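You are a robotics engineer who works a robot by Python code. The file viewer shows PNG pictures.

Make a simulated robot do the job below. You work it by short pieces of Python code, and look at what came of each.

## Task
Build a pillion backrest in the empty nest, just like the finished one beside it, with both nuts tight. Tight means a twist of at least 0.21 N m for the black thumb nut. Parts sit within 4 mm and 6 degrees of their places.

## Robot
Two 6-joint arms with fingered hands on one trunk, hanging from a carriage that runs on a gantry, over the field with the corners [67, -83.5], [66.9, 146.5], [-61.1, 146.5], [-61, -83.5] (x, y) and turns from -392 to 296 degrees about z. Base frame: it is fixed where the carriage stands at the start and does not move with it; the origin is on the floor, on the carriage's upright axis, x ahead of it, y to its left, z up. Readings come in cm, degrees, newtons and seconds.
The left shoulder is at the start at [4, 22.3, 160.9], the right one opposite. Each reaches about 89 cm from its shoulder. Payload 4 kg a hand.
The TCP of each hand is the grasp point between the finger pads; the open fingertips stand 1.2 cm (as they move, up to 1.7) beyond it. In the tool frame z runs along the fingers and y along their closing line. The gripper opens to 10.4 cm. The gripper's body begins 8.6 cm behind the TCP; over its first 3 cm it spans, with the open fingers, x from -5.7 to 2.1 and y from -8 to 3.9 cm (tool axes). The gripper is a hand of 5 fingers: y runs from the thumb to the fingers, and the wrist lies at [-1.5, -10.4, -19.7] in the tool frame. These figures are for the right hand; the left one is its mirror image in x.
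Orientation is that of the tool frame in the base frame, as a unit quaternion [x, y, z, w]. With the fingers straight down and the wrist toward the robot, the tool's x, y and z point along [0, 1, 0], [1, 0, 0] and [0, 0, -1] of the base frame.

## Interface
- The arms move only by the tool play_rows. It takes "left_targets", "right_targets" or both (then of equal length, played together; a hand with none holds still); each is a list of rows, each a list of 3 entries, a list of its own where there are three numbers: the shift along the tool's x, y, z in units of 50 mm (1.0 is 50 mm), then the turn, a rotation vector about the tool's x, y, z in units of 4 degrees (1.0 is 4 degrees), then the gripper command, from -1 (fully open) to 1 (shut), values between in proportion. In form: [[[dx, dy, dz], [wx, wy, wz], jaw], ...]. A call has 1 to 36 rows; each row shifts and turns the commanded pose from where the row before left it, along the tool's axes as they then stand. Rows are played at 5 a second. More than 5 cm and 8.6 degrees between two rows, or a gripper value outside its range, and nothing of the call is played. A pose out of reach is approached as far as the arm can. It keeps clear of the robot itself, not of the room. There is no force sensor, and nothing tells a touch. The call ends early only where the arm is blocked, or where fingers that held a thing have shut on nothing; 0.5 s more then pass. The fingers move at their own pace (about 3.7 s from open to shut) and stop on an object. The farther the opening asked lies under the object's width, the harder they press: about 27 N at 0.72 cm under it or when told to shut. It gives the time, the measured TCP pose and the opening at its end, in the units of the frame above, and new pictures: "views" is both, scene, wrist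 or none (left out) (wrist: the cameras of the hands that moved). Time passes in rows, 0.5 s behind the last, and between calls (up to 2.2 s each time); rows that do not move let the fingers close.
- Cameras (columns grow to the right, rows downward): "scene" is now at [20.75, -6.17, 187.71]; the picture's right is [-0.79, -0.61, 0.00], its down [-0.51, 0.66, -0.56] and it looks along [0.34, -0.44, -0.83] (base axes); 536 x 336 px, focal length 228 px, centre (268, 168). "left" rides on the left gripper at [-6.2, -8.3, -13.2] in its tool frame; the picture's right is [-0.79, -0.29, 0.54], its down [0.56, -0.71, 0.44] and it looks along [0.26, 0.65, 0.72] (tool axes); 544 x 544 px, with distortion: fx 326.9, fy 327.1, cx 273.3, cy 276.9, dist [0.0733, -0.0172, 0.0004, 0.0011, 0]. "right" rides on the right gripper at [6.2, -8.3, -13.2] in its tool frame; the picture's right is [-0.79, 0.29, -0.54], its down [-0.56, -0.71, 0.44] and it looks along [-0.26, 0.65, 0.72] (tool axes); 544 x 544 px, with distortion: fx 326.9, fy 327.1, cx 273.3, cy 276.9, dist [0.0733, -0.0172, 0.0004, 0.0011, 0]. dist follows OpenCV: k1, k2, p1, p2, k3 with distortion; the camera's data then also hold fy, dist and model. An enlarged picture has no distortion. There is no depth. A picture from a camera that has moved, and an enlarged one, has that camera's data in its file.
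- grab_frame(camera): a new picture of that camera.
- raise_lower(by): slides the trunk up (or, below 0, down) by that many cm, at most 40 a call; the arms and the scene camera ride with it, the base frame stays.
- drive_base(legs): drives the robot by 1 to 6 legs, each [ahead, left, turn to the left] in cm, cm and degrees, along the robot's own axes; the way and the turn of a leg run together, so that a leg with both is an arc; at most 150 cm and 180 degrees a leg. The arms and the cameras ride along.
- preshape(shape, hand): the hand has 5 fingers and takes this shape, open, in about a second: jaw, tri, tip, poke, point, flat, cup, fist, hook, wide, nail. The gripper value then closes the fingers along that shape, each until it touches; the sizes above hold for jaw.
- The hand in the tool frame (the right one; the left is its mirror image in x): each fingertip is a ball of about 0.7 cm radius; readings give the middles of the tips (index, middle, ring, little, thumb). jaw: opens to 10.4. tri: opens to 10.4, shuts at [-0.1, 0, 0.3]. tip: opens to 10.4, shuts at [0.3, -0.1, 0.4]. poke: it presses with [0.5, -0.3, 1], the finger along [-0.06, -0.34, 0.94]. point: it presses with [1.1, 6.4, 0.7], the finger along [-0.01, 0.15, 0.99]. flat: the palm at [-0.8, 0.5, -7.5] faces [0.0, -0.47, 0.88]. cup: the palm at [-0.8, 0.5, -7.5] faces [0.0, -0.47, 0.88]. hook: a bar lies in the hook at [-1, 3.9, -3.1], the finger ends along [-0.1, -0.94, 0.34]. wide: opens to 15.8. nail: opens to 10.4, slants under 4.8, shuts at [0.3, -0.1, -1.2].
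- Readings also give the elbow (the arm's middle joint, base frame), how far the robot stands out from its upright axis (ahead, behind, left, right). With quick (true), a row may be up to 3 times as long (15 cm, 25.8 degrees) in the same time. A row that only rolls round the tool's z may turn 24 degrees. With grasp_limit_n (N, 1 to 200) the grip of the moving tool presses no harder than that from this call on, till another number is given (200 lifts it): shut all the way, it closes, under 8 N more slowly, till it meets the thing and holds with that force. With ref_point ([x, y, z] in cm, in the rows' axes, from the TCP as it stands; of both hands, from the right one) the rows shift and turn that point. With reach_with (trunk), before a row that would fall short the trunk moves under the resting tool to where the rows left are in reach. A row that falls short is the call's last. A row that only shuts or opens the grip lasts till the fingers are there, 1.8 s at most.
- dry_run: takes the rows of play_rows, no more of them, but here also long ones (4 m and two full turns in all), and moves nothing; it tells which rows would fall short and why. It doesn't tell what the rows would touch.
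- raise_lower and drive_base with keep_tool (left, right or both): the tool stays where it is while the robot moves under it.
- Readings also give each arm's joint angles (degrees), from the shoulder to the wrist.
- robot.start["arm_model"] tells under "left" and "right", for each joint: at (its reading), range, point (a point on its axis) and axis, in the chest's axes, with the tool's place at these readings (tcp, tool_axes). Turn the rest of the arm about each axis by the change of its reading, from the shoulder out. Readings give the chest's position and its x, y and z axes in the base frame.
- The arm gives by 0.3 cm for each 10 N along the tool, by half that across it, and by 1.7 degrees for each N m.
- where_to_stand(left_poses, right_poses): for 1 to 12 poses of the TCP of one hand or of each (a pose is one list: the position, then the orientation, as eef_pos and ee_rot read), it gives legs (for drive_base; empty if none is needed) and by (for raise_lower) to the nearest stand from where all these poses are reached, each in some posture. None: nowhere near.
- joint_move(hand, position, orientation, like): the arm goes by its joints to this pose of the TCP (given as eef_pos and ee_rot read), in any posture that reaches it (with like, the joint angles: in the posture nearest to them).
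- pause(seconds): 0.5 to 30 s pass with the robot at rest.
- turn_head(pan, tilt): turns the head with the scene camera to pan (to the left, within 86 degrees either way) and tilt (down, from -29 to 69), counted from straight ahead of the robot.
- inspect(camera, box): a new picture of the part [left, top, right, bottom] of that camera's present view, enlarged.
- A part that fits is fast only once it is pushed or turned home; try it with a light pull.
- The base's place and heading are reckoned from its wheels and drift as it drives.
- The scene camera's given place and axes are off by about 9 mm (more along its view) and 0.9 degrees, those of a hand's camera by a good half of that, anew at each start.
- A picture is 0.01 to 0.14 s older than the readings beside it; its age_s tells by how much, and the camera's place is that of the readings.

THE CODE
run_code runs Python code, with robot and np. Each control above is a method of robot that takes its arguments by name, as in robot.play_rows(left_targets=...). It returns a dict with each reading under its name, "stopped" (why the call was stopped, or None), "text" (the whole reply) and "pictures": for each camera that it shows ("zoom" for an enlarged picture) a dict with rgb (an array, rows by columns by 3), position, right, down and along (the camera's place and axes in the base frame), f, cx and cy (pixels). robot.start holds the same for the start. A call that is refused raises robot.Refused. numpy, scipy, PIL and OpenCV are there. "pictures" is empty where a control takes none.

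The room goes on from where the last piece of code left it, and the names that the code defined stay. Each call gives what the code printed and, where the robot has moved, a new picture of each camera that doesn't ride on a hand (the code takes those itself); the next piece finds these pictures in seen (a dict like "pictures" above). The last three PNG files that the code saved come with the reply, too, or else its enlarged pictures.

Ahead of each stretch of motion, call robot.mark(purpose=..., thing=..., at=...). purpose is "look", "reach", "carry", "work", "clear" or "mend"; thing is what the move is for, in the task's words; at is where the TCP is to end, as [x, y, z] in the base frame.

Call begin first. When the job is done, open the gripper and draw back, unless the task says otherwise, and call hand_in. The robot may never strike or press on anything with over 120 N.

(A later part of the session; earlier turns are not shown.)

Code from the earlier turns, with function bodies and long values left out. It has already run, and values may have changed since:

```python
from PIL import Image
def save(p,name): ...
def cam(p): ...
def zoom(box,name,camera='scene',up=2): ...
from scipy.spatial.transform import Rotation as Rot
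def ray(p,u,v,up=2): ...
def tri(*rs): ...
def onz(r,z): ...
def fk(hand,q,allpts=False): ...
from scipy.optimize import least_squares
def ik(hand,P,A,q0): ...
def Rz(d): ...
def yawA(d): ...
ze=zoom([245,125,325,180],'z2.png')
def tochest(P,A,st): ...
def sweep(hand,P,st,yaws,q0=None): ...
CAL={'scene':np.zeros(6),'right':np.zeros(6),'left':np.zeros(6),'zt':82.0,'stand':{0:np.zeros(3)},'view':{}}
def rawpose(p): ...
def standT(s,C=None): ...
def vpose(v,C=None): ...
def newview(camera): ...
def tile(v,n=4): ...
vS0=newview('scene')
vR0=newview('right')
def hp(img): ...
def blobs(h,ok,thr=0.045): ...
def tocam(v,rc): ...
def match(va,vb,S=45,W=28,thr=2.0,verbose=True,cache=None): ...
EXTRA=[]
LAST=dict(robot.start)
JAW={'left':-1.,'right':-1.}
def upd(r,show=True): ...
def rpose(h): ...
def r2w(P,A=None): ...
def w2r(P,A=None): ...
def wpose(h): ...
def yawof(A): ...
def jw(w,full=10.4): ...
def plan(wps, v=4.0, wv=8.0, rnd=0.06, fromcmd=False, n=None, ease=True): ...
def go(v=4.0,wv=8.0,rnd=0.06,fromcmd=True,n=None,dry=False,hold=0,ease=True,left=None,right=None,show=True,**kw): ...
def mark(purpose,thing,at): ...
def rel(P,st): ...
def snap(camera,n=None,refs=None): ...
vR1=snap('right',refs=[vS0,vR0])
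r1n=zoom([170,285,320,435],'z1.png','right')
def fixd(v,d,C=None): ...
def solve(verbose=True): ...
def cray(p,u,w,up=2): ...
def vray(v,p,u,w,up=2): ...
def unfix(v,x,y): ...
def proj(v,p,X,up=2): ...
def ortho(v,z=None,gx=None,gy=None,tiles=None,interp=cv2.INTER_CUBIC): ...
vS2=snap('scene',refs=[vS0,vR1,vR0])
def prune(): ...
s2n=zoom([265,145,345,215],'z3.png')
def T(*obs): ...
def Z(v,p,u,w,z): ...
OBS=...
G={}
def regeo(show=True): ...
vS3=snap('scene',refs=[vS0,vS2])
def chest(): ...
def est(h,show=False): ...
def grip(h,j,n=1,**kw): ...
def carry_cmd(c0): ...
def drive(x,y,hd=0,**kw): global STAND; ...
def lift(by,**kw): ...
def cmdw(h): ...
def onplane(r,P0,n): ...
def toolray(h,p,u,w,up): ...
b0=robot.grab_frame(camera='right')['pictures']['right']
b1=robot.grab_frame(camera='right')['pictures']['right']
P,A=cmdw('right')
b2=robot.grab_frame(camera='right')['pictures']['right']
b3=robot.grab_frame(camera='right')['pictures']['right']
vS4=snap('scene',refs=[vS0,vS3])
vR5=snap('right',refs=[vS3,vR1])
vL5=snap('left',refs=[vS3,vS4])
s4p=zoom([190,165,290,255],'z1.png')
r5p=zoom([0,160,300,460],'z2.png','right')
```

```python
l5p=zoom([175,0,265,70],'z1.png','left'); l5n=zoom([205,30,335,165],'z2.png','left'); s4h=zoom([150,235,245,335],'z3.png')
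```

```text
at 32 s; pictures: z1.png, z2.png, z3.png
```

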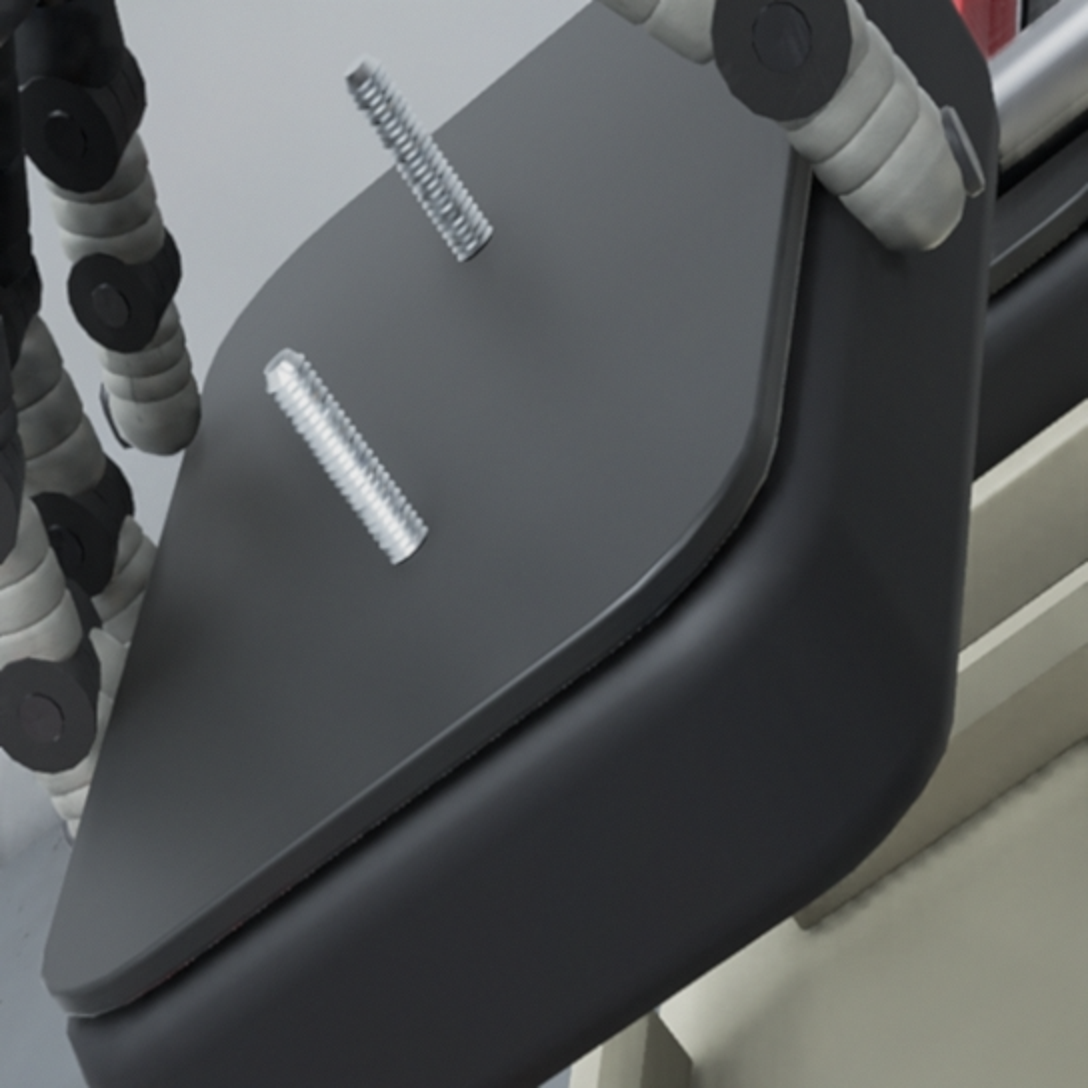

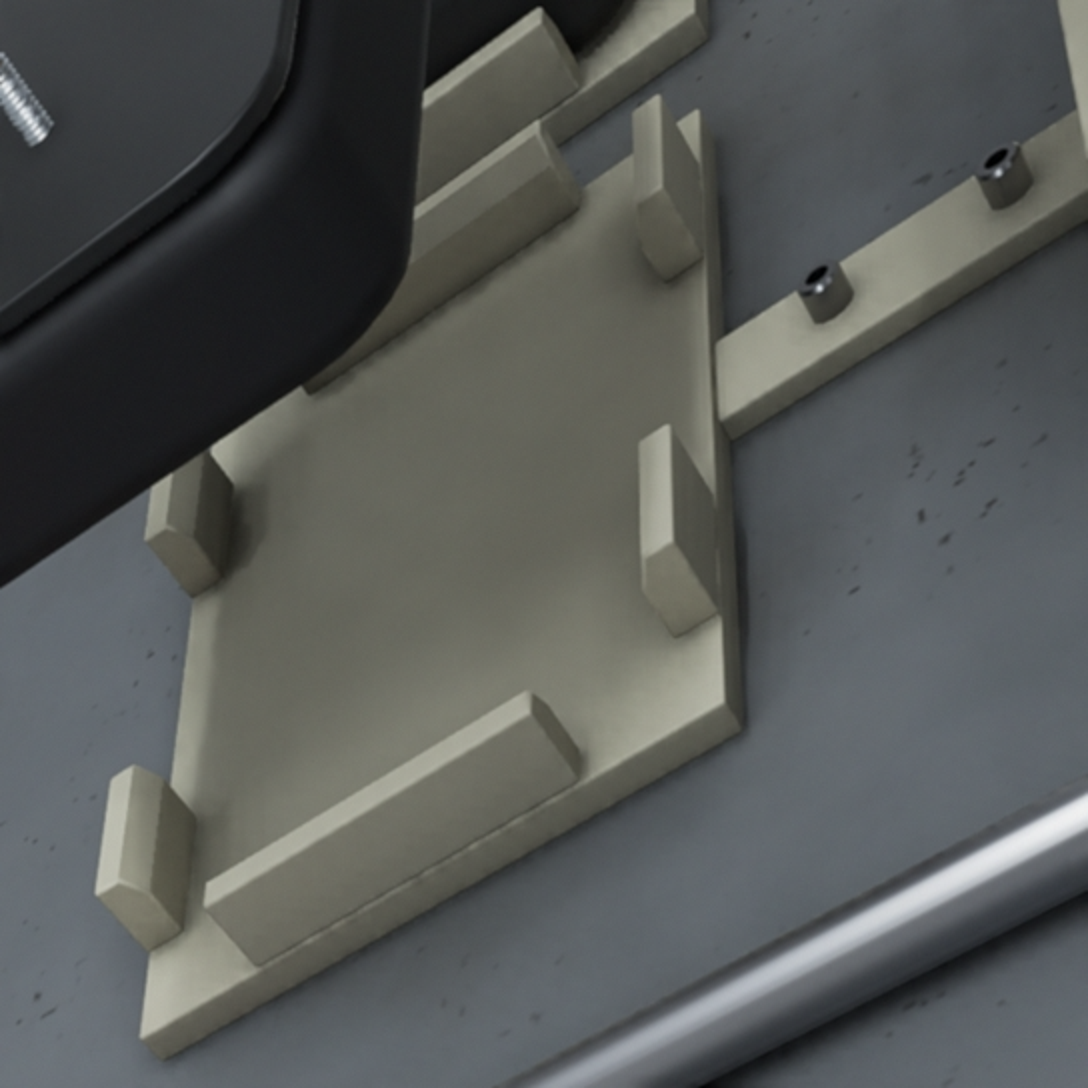

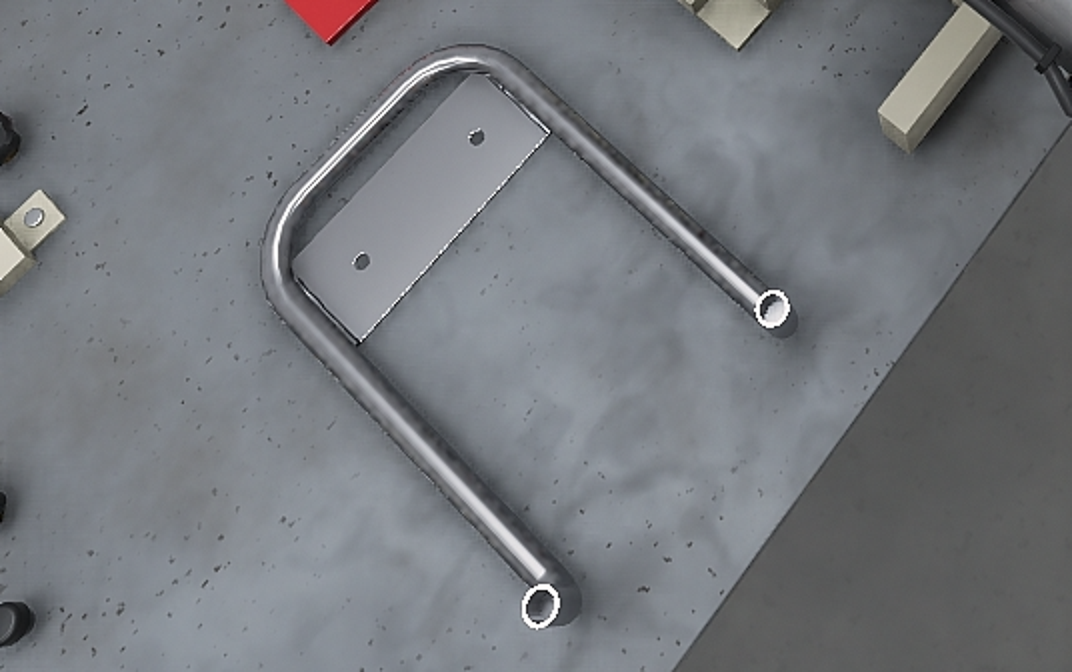

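```python
EXTRA[:]=[lambda C,po: np.concatenate([C['stand'][s]/[.02,.02,.01] for s in C['stand']])]
solve(1)
OBS['nFL']=[(vR1,r1n,386,91),(vS0,ze,162,351),(vL5,l5n,141,1035),(vS4,s4p,249,412)]
OBS['nNL']=[(vR1,r1n,69,685),(vS2,s2n,385,486),(vL5,l5n,726,700),(vS4,s4p,442,575)]
OBS['nNR']=[(vS2,s2n,610,207),(vL5,l5n,697,110),(vS4,s4p,712,264)]
OBS['Rblk_n']=[(vS2,s2n,553,187),(vL5,l5n,580,207)]
OBS['NLblk_in']=[(vS2,s2n,400,440),(vL5,l5n,676,635)]
OBS['FLblk_in']=[(vR1,r1n,473,188),(vL5,l5n,182,931)]
OBS['NRblk_in']=[(vS2,s2n,532,274),(vL5,l5n,666,281)]
OBS['FRblk_in']=[(vS2,s2n,348,162),(vL5,l5n,221,581)]
OBS['blktop']=[(vR5,r5p,22,975),(vL5,l5n,675,541)]
OBS['hoopholeL'].append((vS4,s4h,361.5,260.5));OBS['hoopholeR'].append((vS4,s4h,476,136.5));OBS['tubeL'].append((vS4,s4h,540.5,606));OBS['tubeR'].append((vS4,s4h,772,308.5))
regeo()
def fitpose(pts,lines,P0,R0_,prior=None):
    def f(x):
        Rm=Rot.from_rotvec(np.radians(x[3:])).as_matrix()@R0_; t=P0+x[:3]; r=[]
        for m,(o,d) in pts: r+=list(np.cross(Rm@np.array(m,float)+t-o,d))
        for m,u,(o,d) in lines:
            n=np.cross(Rm@np.array(u,float),d); r.append((Rm@np.array(m,float)+t-o)@n/np.linalg.norm(n))
        if prior is not None: r+=list(0.02*x/np.array(prior))
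        return np.array(r)
    s=least_squares(f,np.zeros(6)); x=s.x
    print('fit rms %.3f'%np.sqrt((s.fun**2).mean()),'pos',P0+x[:3],'rot',x[3:],'sd',0.02*np.sqrt(np.diag(np.linalg.pinv(s.jac.T@s.jac))))
    return P0+x[:3],Rot.from_rotvec(np.radians(x[3:])).as_matrix()@R0_
hs=np.linalg.norm(G['stud1']-G['stud2'])/2; sl=G['stud1'][2]-G['stud1b'][2]; print(hs,sl); k=hs/3.966
pts=[([0,hs,sl],vray(vR5,r5p,887,417)),([0,hs,sl],vray(vL5,l5p,280,360)),([0,hs,sl],vray(vS4,s4p,397,274)),([0,hs,0],vray(vR5,r5p,798,498)),([0,hs,0],vray(vL5,l5p,411,547)),([0,-hs,sl],vray(vL5,l5p,358,68)),([0,-hs,0],vray(vL5,l5p,476,244))]
lines=[([5.54*k,0,0],[0,1,0],vray(vR5,r5p,800,127)),([5.54*k,0,0],[0,1,0],vray(vR5,r5p,1000,281)),([-5.54*k,0,0],[0,1,0],vray(vR5,r5p,300,788)),([-5.54*k,0,0],[0,1,0],vray(vR5,r5p,700,1003)),([0,9.6*k,0],[1,0,0],vray(vR5,r5p,520,112)),([0,9.6*k,0],[1,0,0],vray(vR5,r5p,220,402))]
padP,padR=fitpose(pts,lines,np.array([64.7,-74.4,98.]),np.eye(3))
NC=(G['nFL']+G['nNR'])/2; d1=G['nNL']-G['nNR']; print('nest',NC,np.degrees(np.arctan2(-d1[0],d1[1])),np.mean([G[k] for k in['NLblk_in','FLblk_in','NRblk_in','FRblk_in']],0))
est('right',True)
```

```text
cost 306.1
scene [ 0.66  1.57 -0.23  0.28  0.4  -0.1 ] +- [0.07 0.15 0.22 0.03 0.03 0.04]
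right [ 0.37 -0.19 -0.66 -0.09 -0.36 -0.04] +- [0.14 0.12 0.19 0.05 0.05 0.05]
left [ 0.22  0.32  0.16 -0.4  -0.02  0.03] +- [0.15 0.13 0.2  0.06 0.06 0.06]
zt 84.89 +- 0.25
stand 1 [ 0.01 -0.01 -0.  ] +- [0.02 0.02 0.01]
stand 2 [-0.    0.01  0.  ] +- [0.02 0.02 0.01]
view 12 scene [-0.   -0.   -0.01 -0.   -0.01  0.  ]
view 13 right [ 0.06 -0.01 -0.01 -0.03  0.02 -0.07]
view 14 left [ 0.04  0.08  0.01  0.03  0.01 -0.02]
stud1 [ 55.92 -27.14  91.3 ] h 6.41 0.06
stud2 [ 48.3  -24.72  91.31] h 6.42 0.04
stud1b [ 55.97 -27.14  88.95] h 4.06 0.02
stud2b [ 48.33 -24.73  88.95] h 4.06 0.01
nFL [ 72.29 -63.28  85.68] h 0.80 0.03
nNL [ 58.03 -63.31  85.64] h 0.76 0.07
blkFL_in_l [ 71.29 -65.93  85.89] h 1.00 0.01
blkFL_top_l [ 72.34 -65.99  87.44] h 2.55 0.01
blkNL_top_o [ 58.08 -66.04  87.27] h 2.38 0.06
barL [ 46.64 -64.72  90.3 ] h 5.41 0.03
mnutL [ 65.22 -97.53  92.92] h 8.03 0.01
mnutR [  65.21 -105.5    92.96] h 8.08 0.01
mredNL [ 62.7  -95.2   90.99] h 6.10 0.03
mredNR [  62.98 -107.79   90.47] h 5.58 0.03
mplugL [ 45.07 -93.64  97.82] h 12.94 0.03
mbarL [ 46.69 -91.72  89.83] h 4.94 0.07
holder_boltA [ 81.63 -21.25  85.51] h 0.63 0.0
holder_boltB [ 81.63 -33.65  85.54] h 0.65 0.02
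holder_holeA [ 81.61 -24.97  86.33] h 1.44 0.02
holder_holeB [ 81.62 -29.94  86.33] h 1.44 0.03
holder_c1 [ 80.44 -34.6   85.21] h 0.33 0.01
nut1 [ 71.65 -24.28  87.1 ] h 2.21 0.01
nut2 [ 86.41 -34.54  87.14] h 2.25 0.02
plug1 [ 66.2  -22.94  87.13] h 2.25 0.01
plug2 [ 87.27 -29.09  87.02] h 2.13 0.03
hoopholeL [ 66.16 -42.96  85.24] h 0.35 0.04
hoopholeR [ 66.18 -50.94  85.24] h 0.35 0.05
tubeL [ 46.19 -39.43  91.81] h 6.92 0.01
tubeR [ 46.17 -54.44  91.9 ] h 7.01 0.02
redL [ 79.   -51.18  85.75] h 0.87 0.01
redR [ 78.91 -59.17  85.7 ] h 0.82 0.02
platecL [ 63.1  -40.43  85.35] h 0.47 0.04
platecR [ 63.11 -53.58  85.29] h 0.41 0.02
nNR [ 58.03 -85.57  85.64] h 0.75 0.04
Rblk_n [ 61.22 -84.69  85.72] h 0.83 0.02
NLblk_in [ 58.96 -66.03  85.74] h 0.85 0.0
FLblk_in [ 71.37 -65.96  85.75] h 0.86 0.0
NRblk_in [ 59.   -79.02  85.72] h 0.84 0.04
FRblk_in [ 71.45 -79.04  85.66] h 0.77 0.04
blktop [ 58.01 -65.96  87.4 ] h 2.51 0.02
3.996347681455102 2.3470434601868817
fit rms 0.030 pos [ 65.06 -74.55  97.76] rot [ 0.24 -0.93 -0.18] sd [0.01 0.01 0.01 0.12 0.17 0.11]
nest [ 65.16 -74.43  85.66] -0.0005485632533767747 [ 65.19 -72.51  85.72]
    [ 64.9  -74.09  96.7 ] 0.16 [ 0.24 -0.24]
    [ 64.96 -74.13  96.62] 0.02 [ 0.28 -0.07]
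    [ 65.03 -74.14  96.73] 0.10 [ 0.19 -0.17]
    [ 65.06 -74.17  96.6 ] -0.07 [ 0. -0.]
at 32 s; pictures: none, as the robot has not moved
```

```python
def moved(h,P0,R0_,P1,R1_):
    P,A=cmdw(h); D=R1_@R0_.T; return D@(P-P0)+P1,D@A
tgt=np.array([65.18,-74.44,89.72])
P,A=moved('right',padP,padR,tgt,np.eye(3))
mark('carry','pad',P)
go(right=[(P+[0,0,3],A,1),(P,A,1)],v=[2,0.7]); print(LAST['right_fingertips']); est('right',True)
l6=zoom([205,20,335,165],'z1.png','left'); s5=zoom([195,190,265,250],'z2.png')
```

```text
t 34.9 stopped None
  left world [ 51.76 -20.96 100.96] yaw -70.0 z [-0.09 -0.13] w 3.61 q [-0.6, 20.6, 0.0, 112.7, 54.2, -90.9, -55.6]
  right world [ 65.14 -74.07  88.58] yaw 0.0 z [-0.49 -0.49] w 11.59 q [9.9, 0.2, 0.0, 74.6, -0.3, -47.9, 0.2]
  base [11.11, -46.69, 0.4] chest [11.31, -47.03, 147.89]
   right meas-cmd [-0.02 -0.01  0.02] [-0.25 -0.44 -0.11]
[[1.28, 6.68, -0.25], [-1.06, 6.54, 0.14], [-3.18, 6.63, -0.29], [-5.46, 5.51, -1.88], [-0.05, -6.33, -0.11]]
    [ 65.14 -74.08  88.58] 0.00 [-0.49 -0.49]
    [ 65.17 -74.1   88.76] 0.02 [-0.43 -0.35]
    [ 65.13 -74.11  88.75] 0.13 [-0.41 -0.37]
    [ 65.16 -74.07  88.56] 0.11 [-0.93 -0.24]
at 35 s; pictures: scene, z1.png, z2.png
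```

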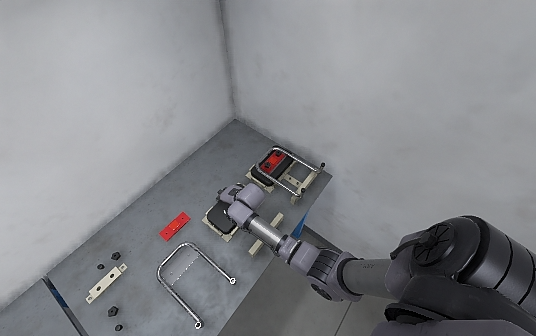

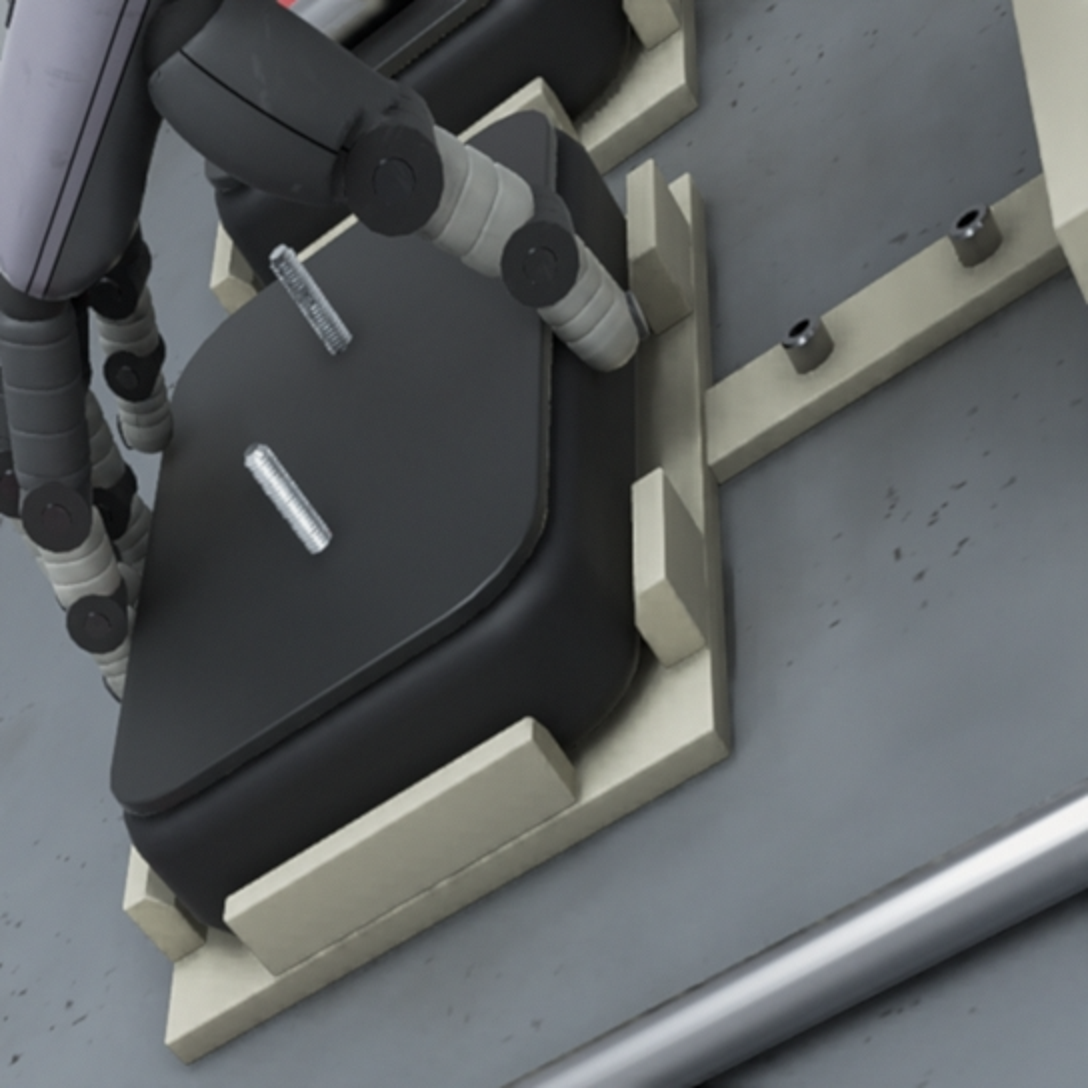

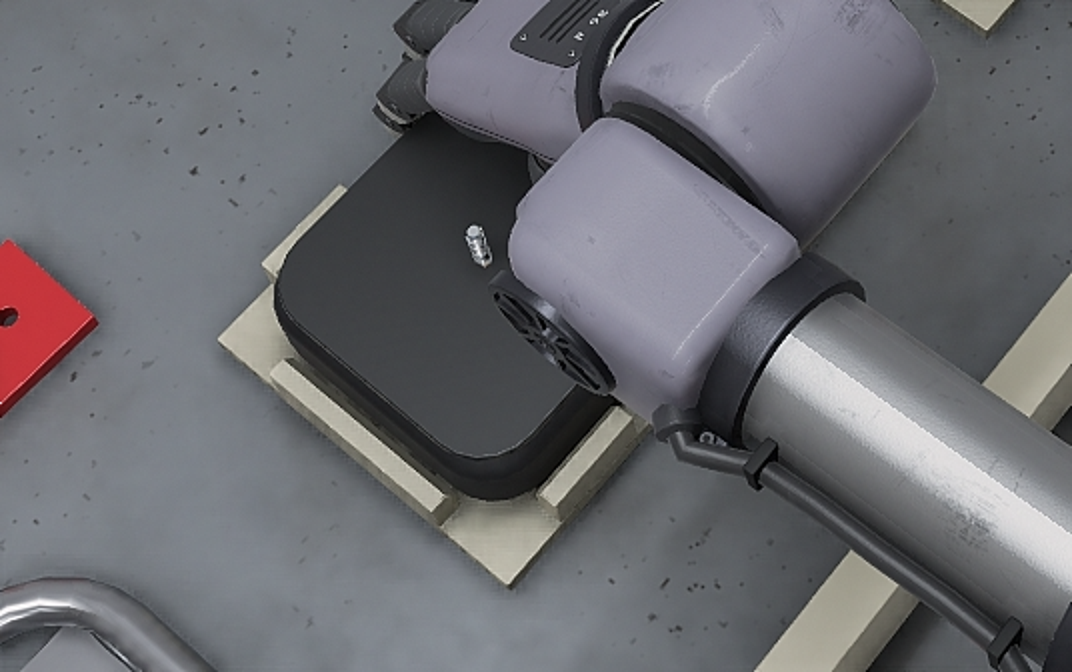

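```python
print(T((vL5,l6,254,451),(vS4,s5,474,231)))
Pt=np.array([64.96,-74.12,96.68]); At=Rot.from_rotvec(np.radians([-.16,-.24,0])).as_matrix()@yawA(0.1)
for m,uv in[([-0.05,-6.33,-0.11],(915,200)),([-5.46,5.51,-1.88],(154,410))]:
    X=Pt+At@np.array(m); o,d=vray(vL5,l5p,*uv); print(X,o+d*((X-o)@d)-X,proj(vL5,l5p,X),'px/cm',np.linalg.norm(proj(vL5,l5p,X+[0,0,1])-proj(vL5,l5p,X)))
def tiltA(yaw,t): return yawA(yaw)@Rot.from_euler('x',-t,degrees=True).as_matrix()
print(tiltA(90,5)[:,2])
P,A=cmdw('right'); PL,AL=cmdw('left'); zt=CAL['zt']
go(right=[(P+[0,0,7],A,-.8),([59.7,-56.5,96],yawA(90),.3),([59.7,-54.45,90],yawA(90),.3),([59.7,-54.45,zt+1.25],yawA(90),.3),([59.7,-54.45,zt+10],yawA(90),.3)],
   left=[(PL,AL,.3),([59.7,-37.4,96],yawA(-90),.3),([59.7,-39.45,90],yawA(-90),.3),([59.7,-39.45,zt+1.25],yawA(-90),.3),([59.7,-39.45,zt+10],yawA(-90),.3)],dry=True,rnd=0)
```

```text
(array([ 65.23, -70.54,  92.06]), np.float64(0.0))
[ 58.63 -74.18  96.76] [-0.01  0.13 -0.46] [[892.45 158.96]] px/cm 95.53227127589456
[ 70.47 -79.57  98.6 ] [ 0.05  0.06 -0.16] [[148.52 394.71]] px/cm 86.53939025894128
[ 0.    0.09 -1.  ]
21 rows; left hand would fall short: row 20, 21 (row 20: the arm would meet the robot's body; short by 1.1 cm and 0.0 degrees; another posture of the arm reaches the last pose; with reach_with the robot looks for a place from which the rows are in reach)
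right hand would fall short: row 20, 21 (row 20: the arm would meet the robot's body; short by 1.1 cm and 0.0 degrees; another posture of the arm reaches the last pose; with reach_with the robot looks for a place from which the rows are in reach)
left fingertips at the last pose, as now bent (base frame): [[58.9, -41.9, 94.5], [60.7, -41.9, 94.5], [62.5, -41.9, 94.9], [64.6, -42.0, 96.1], [59.7, -36.8, 94.6]]
right fingertips at the last pose, as now bent (base frame): [[58.4, -47.8, 95.1], [60.6, -47.9, 94.8], [62.8, -47.9, 95.2], [65.1, -49.0, 96.8], [59.6, -60.8, 95.0]]
at 35 s; pictures: scene
```

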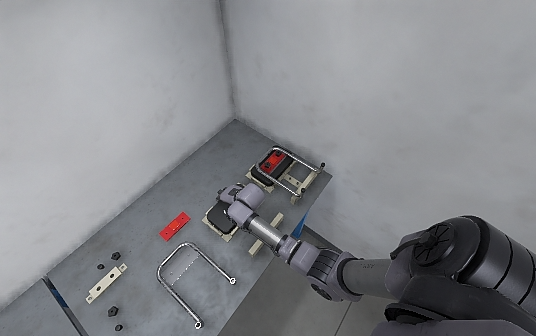

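```python
EXTRA.append(lambda C,po:(C['zt']-85.03)/0.05); solve(0); regeo(False); zt=CAL['zt']; print(zt,G['tubeL'],G['tubeR'],G['hoopholeL'],G['hoopholeR'])
P,A=cmdw('right')
mark('clear','pad',P+[0,0,7])
grip('right',-0.78)
go(right=[(P+[0,0,7],A,-.78)],v=3,show=False)
mark('reach','chrome hoop',[59.7,-54.45,zt+1.25])
upd(robot.preshape(shape='jaw',hand='right'),False); JAW['right']=-1
vR6=newview('right'); tile(vR6,3); r6s=zoom([100,300,344,544],'z1.png','right'); l6s=zoom([205,20,335,165],'z2.png','left')
go(right=[([59.7,-56.2,96],yawA(85),.3),([59.7,-54.45,91],yawA(90),.3)],left=[([59.2,-37.2,96],yawA(-87),.3),([59.7,-39.45,91],yawA(-90),.3)],dry=True)
```

```text
85.0246007018572 [ 46.19 -39.43  91.95] [ 46.16 -54.44  92.04] [ 66.15 -42.96  85.37] [ 66.17 -50.93  85.38]
t 36.6 None right w 14.01 [[1.28, 7.73, -0.95], [-1.0, 7.73, -0.77], [-3.27, 7.72, -1.15], [-5.71, 6.94, -3.06], [-0.01, -7.68, -1.04]]
15 rows; every row is in reach
left fingertips at the last pose, as now bent (base frame): [[58.9, -42.0, 90.6], [60.7, -42.0, 90.6], [62.5, -42.0, 91.0], [64.6, -42.1, 92.2], [59.7, -36.9, 90.7]]
right fingertips at the last pose, as now bent (base frame): [[58.5, -48.6, 90.7], [60.6, -48.5, 90.6], [62.8, -48.1, 91.1], [65.1, -48.8, 93.0], [59.6, -60.5, 90.9]]
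at 39 s; pictures: scene, z1.png, z2.png
```

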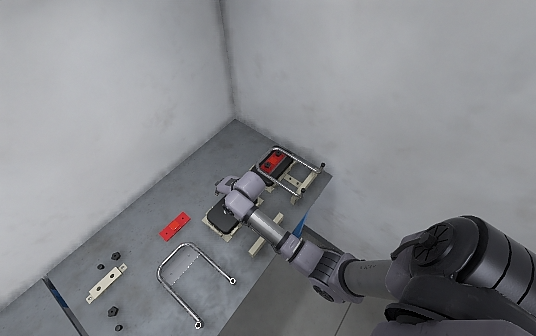

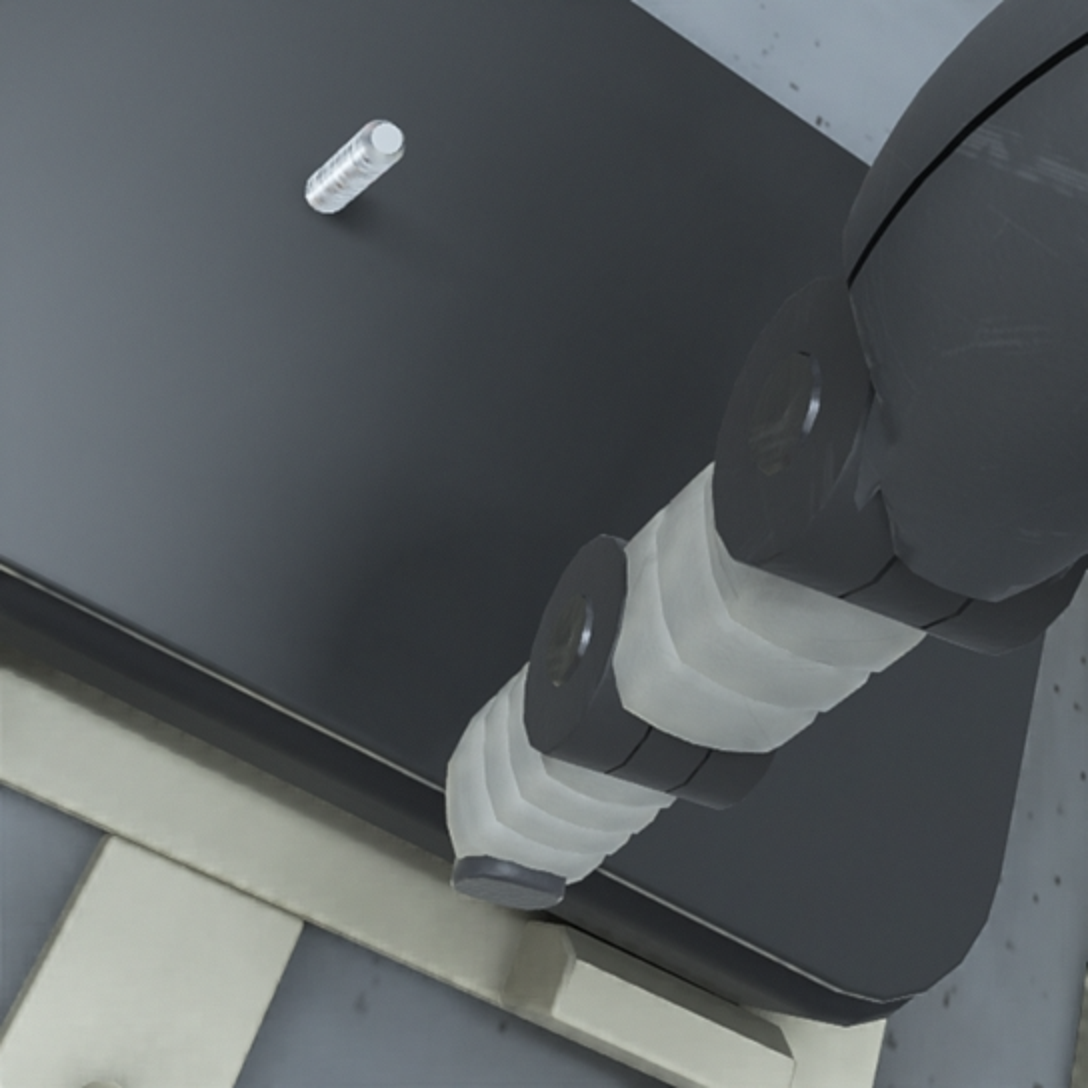

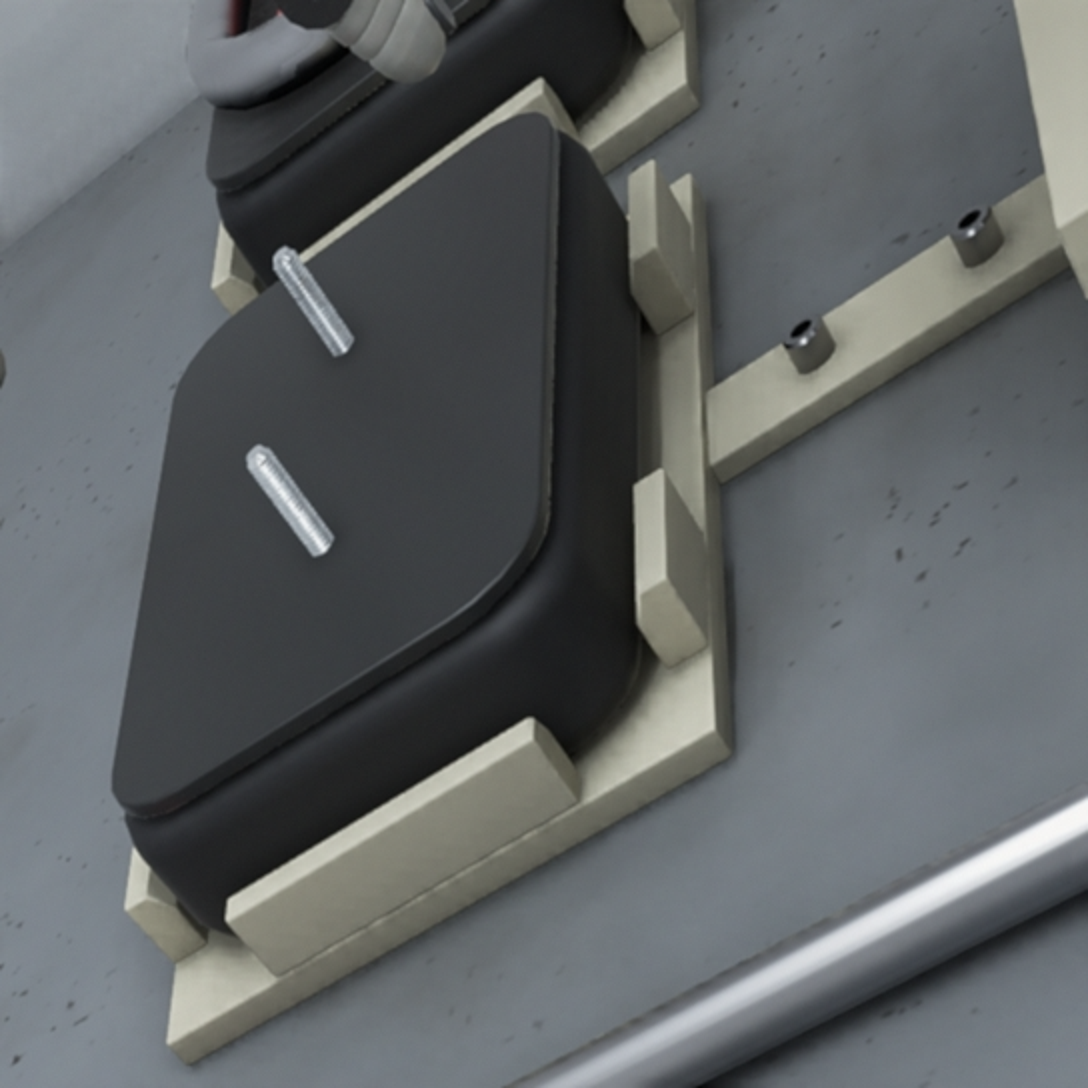

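```python
go(right=[([59.7,-56.2,96],yawA(85),.3),([59.7,-54.45,89.5],yawA(90),.3)],left=[([59.2,-37.2,96],yawA(-87),.3),([59.7,-39.45,89.5],yawA(-90),.3)])
est('right',True);est('left',True)
vR7=snap('right',refs=[vS4,vR0,vL5]); vL7=snap('left',refs=[vS4,vR1,vL5]); match(vS3,vR6); solve(0); prune(); solve(1)
Image.fromarray(np.hstack([vL7['full']['rgb'],vR7['full']['rgb']]).astype(np.uint8)).save('r.png')
s7=zoom([215,185,275,235],'z1.png')
```

```text
t 42.5 stopped None
  left world [ 59.68 -39.51  89.47] yaw -90.0 z [-0.11 -0.  ] w 3.61 q [21.3, -11.0, 0.0, 65.4, 26.7, -85.2, -88.3]
  right world [ 59.63 -54.57  89.55] yaw 90.2 z [ 0.11 -0.11] w 3.67 q [20.8, -10.7, 0.0, 66.3, 26.8, -85.4, -88.1]
  base [11.11, -46.69, 0.4] chest [11.33, -47.05, 147.89]
   left meas-cmd [-0.02 -0.06 -0.03] [0.   0.11 0.  ]
   right meas-cmd [-0.07 -0.12  0.05] [-0.11 -0.11  0.23]
    [ 59.63 -54.58  89.55] 90.23 [ 0.11 -0.11]
    [ 59.67 -54.46  89.49] 90.15 [ 0.1  -0.15]
    [ 59.54 -54.51  89.5 ] 90.31 [ 0.02 -0.21]
    [ 59.7  -54.46  89.5 ] 90.00 [0. 0.]
    [ 59.68 -39.52  89.47] -90.00 [-0.11 -0.  ]
    [ 59.69 -39.55  89.5 ] -89.88 [-0.16  0.01]
    [ 59.59 -39.45  89.49] -90.03 [-0.08  0.08]
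    [ 59.7  -39.46  89.5 ] -90.00 [ 0. -0.]
match 12 16 34 32 mean shift cm [-0.14 -0.02]
match 1 16 36 34 mean shift cm [-0.14 -0.02]
match 14 16 52 48 mean shift cm [-0.11 -0.03]
match 12 17 120 115 mean shift cm [-0.08  0.04]
match 3 17 95 91 mean shift cm [-0.08  0.03]
match 14 17 60 51 mean shift cm [-0.06  0.08]
match 8 15 269 265 mean shift cm [-0.09 -0.08]
cost 382.2
scene [ 0.63  1.47 -0.34  0.27  0.39 -0.11] +- [0.06 0.07 0.09 0.03 0.03 0.04]
right [ 0.46 -0.25 -0.74 -0.07 -0.39 -0.05] +- [0.05 0.05 0.06 0.04 0.04 0.05]
left [ 0.13  0.28  0.07 -0.4  -0.01  0.03] +- [0.07 0.07 0.07 0.05 0.05 0.05]
zt 85.02 +- 0.05
stand 1 [ 0.01 -0.01 -0.  ] +- [0.02 0.02 0.01]
stand 2 [-0.  0.  0.] +- [0.02 0.02 0.01]
view 15 right [ 0.05  0.11 -0.02  0.04 -0.01 -0.02]
view 16 right [-0.03 -0.02 -0.    0.01 -0.1   0.02]
view 17 left [-0.   -0.   -0.01  0.01  0.05  0.05]
at 43 s; pictures: scene, r.png, z1.png
```

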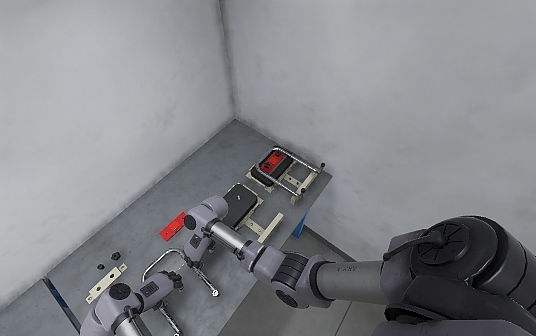

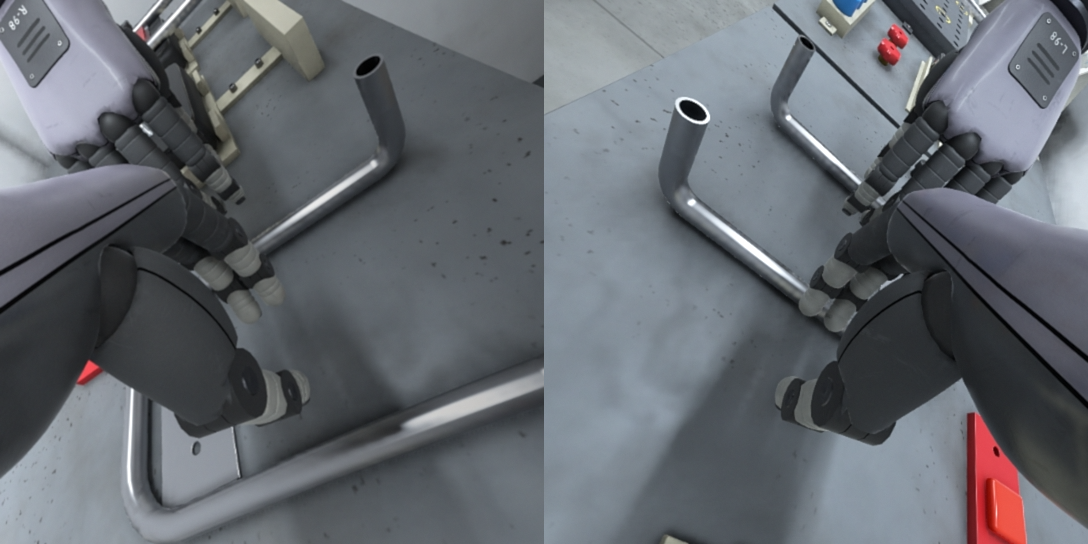

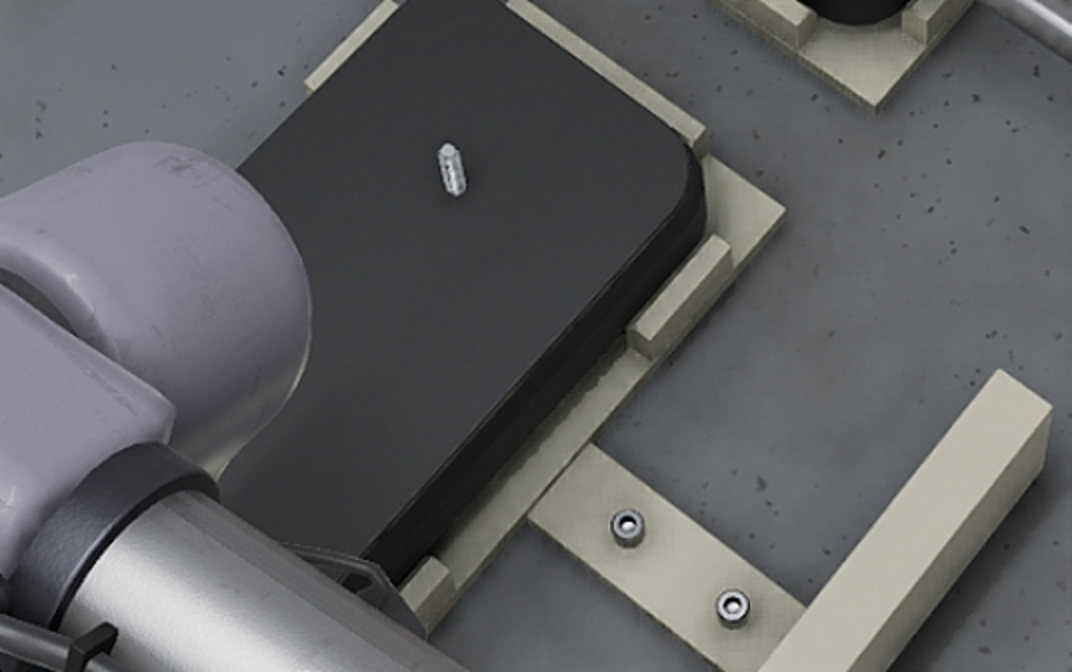

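```python
OBS['SL']=[(vR6,r6s,386,138),(vL5,l6s,256,453)]; OBS['SLb']=[(vR6,r6s,325,194),(vL5,l6s,322,545)]
OBS['SR']=[(vS4,s7,447.5,150),(vL5,l6s,282,254)]; OBS['SRb']=[(vS4,s7,456,187),(vL5,l6s,343,346)]
def mosaic(ps,name,up=1):
    H=max(p['rgb'].shape[0] for p in ps)
    im=np.hstack([np.pad(np.asarray(p['rgb'],np.uint8),((0,H-p['rgb'].shape[0]),(0,0),(0,0))) for p in ps])
    Image.fromarray(im).resize((im.shape[1]*up,im.shape[0]*up),Image.BICUBIC).save(name)
def zat(v,X,half=40):
    u,w=proj(v,v['full'],X,1)[0]; H,W=v['full']['rgb'].shape[:2]; hh=half*H/W
    u=np.clip(u,half,W-half); w=np.clip(w,hh,H-hh)
    return robot.inspect(camera=v['cam'],box=[int(u-half),int(w-hh),int(u+half),int(w+hh)])['pictures']['zoom']
l7h=zat(vL7,G['hoopholeL']); l7t=zat(vL7,G['tubeR']); r7t=zat(vR7,G['tubeL']); mosaic([l7h,l7t,r7t],'z1.png')
regeo(False); print([(k,T(*OBS[k])) for k in['SL','SR','SLb','SRb']]); zt=CAL['zt']
print(G['tubeL'],G['tubeR'],G['hoopholeL'],G['hoopholeR'])
go(right=[([59.8,-54.42,zt+1.2],yawA(90),.3)],left=[([59.8,-39.42,zt+1.2],yawA(-90),.3)],v=1.2)
grip(['left','right'],1.0,grasp_limit_n=22)
est('right',True);est('left',True)
vR8=newview('right');vL8=newview('left'); mosaic([vL8['full'],vR8['full']],'r.png')
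```

```text
[('SL', (array([ 65.26, -70.47,  92.17]), np.float64(0.02))), ('SR', (array([ 65.16, -78.43,  92.19]), np.float64(0.03))), ('SLb', (array([ 65.25, -70.46,  89.85]), np.float64(0.02))), ('SRb', (array([ 65.14, -78.39,  89.86]), np.float64(0.01)))]
[ 46.23 -39.41  91.95] [ 46.21 -54.42  92.04] [ 66.2  -42.94  85.37] [ 66.22 -50.91  85.38]
t 44.2 stopped None
  left world [ 59.93 -39.35  86.27] yaw -89.9 z [0. 0.] w 3.61 q [24.1, -10.0, 0.0, 55.3, 28.3, -78.5, -91.8]
  right world [ 59.8  -54.43  86.23] yaw 90.2 z [ 0.11 -0.11] w 3.67 q [23.3, -9.9, 0.0, 56.7, 28.2, -78.8, -91.4]
  base [11.11, -46.69, 0.4] chest [11.33, -47.04, 147.89]
   left meas-cmd [0.13 0.07 0.05] [0.   0.   0.12]
   right meas-cmd [-0.   -0.01  0.01] [-0.11 -0.11  0.23]
t 46.9 None left w 0.0 [[-0.58, 0.43, 0.43], [0.94, 0.23, 0.4], [2.63, 0.34, 0.05], [4.41, 0.46, -1.23], [0.12, -0.62, 0.32]]
t 46.9 None right w 0.03 [[0.55, 0.34, 0.42], [-0.96, 0.31, 0.45], [-2.59, 0.32, 0.03], [-4.41, 0.51, -1.18], [-0.03, -0.7, 0.3]]
    [ 59.78 -54.43  86.24] 90.23 [ 0.11 -0.11]
    [ 59.71 -54.44  86.3 ] 90.10 [ 0.07 -0.15]
    [ 59.66 -54.43  86.28] 90.20 [ 0.04 -0.18]
    [ 59.8  -54.42  86.22] 90.00 [0. 0.]
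    [ 59.91 -39.34  86.26] -90.00 [0. 0.]
    [ 59.91 -39.35  86.3 ] -89.84 [0.01 0.15]
    [ 59.78 -39.35  86.24] -89.99 [-0.07  0.1 ]
    [ 59.8  -39.42  86.22] -90.00 [ 0. -0.]
at 47 s; pictures: scene, z1.png, r.png
```

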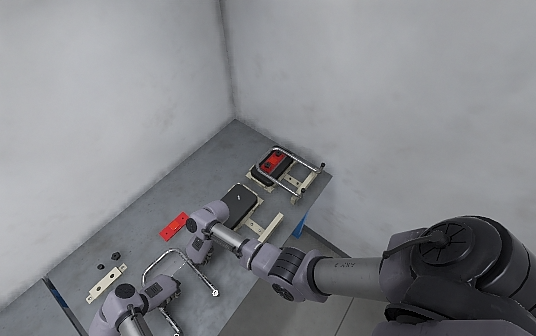

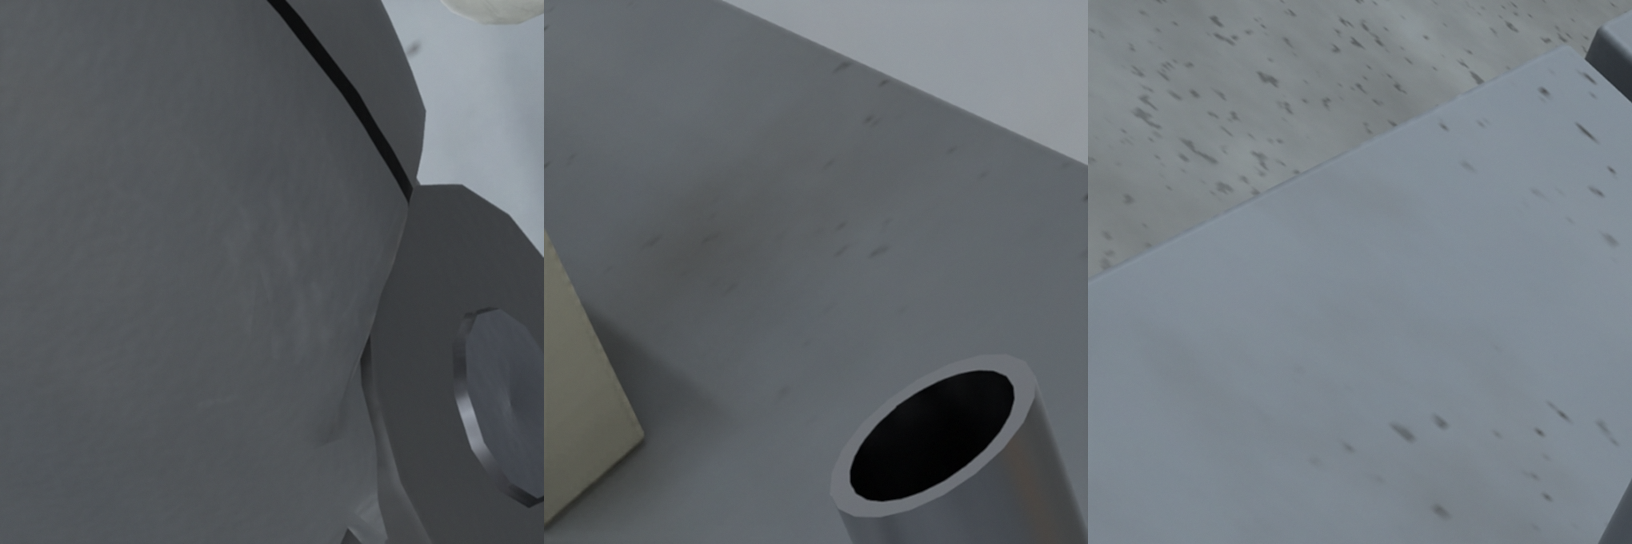

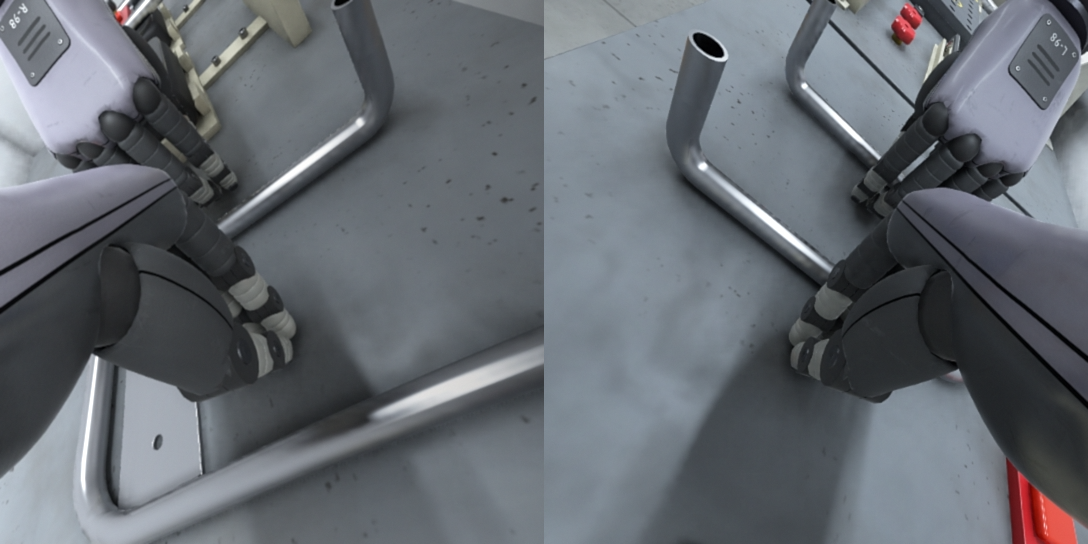

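```python
tile(vR8,3);tile(vL8,3)
vS8=snap('scene',refs=[vS4])
for v in(vR8,vL8):
    for ref in (vS4,vL5,vR1): match(ref,v)
solve(0);prune();solve(1)
def zpx(camera,u,w,half=40):
    H,W=(336,536) if camera=='scene' else (544,544); hh=half*H/W
    u=np.clip(u,half,W-half); w=np.clip(w,hh,H-hh)
    return robot.inspect(camera=camera,box=[int(u-half),int(w-hh),int(u+half),int(w+hh)])['pictures']['zoom']
l8h=zpx('left',175,445);r8t=zpx('right',164,48); s8a=zpx('scene',200,310,45)
mosaic([l8h,r8t,s8a],'z1.png')
Image.fromarray(ortho(vS8)).resize((1605,990)).save('z2.png')
```

```text
match 12 20 961 952 mean shift cm [0.01 0.02]
match 12 18 36 33 mean shift cm [0.02 0.04]
match 14 18 40 37 mean shift cm [0.03 0.01]
few 3 18 9
match 12 19 82 78 mean shift cm [-0.04 -0.38]
match 14 19 46 41 mean shift cm [-0.04 -0.35]
match 3 19 52 43 mean shift cm [-0.06 -0.39]
cost 450.2
scene [ 0.63  1.46 -0.35  0.27  0.41 -0.11] +- [0.05 0.07 0.08 0.03 0.03 0.03]
right [ 0.47 -0.25 -0.73 -0.08 -0.39 -0.05] +- [0.05 0.05 0.05 0.04 0.04 0.04]
left [ 0.11  0.27  0.1  -0.36  0.01  0.03] +- [0.06 0.06 0.07 0.05 0.05 0.05]
zt 85.02 +- 0.05
stand 1 [ 0.01 -0.01 -0.  ] +- [0.02 0.02 0.01]
stand 2 [-0.    0.01  0.  ] +- [0.02 0.02 0.01]
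view 18 right [ 0.02 -0.    0.05  0.   -0.01 -0.02]
view 19 left [-0.03 -0.04  0.09  0.13  0.03 -0.03]
view 20 scene [-0.01  0.   -0.   -0.   -0.01  0.  ]
at 47 s; pictures: z1.png, z2.png
```

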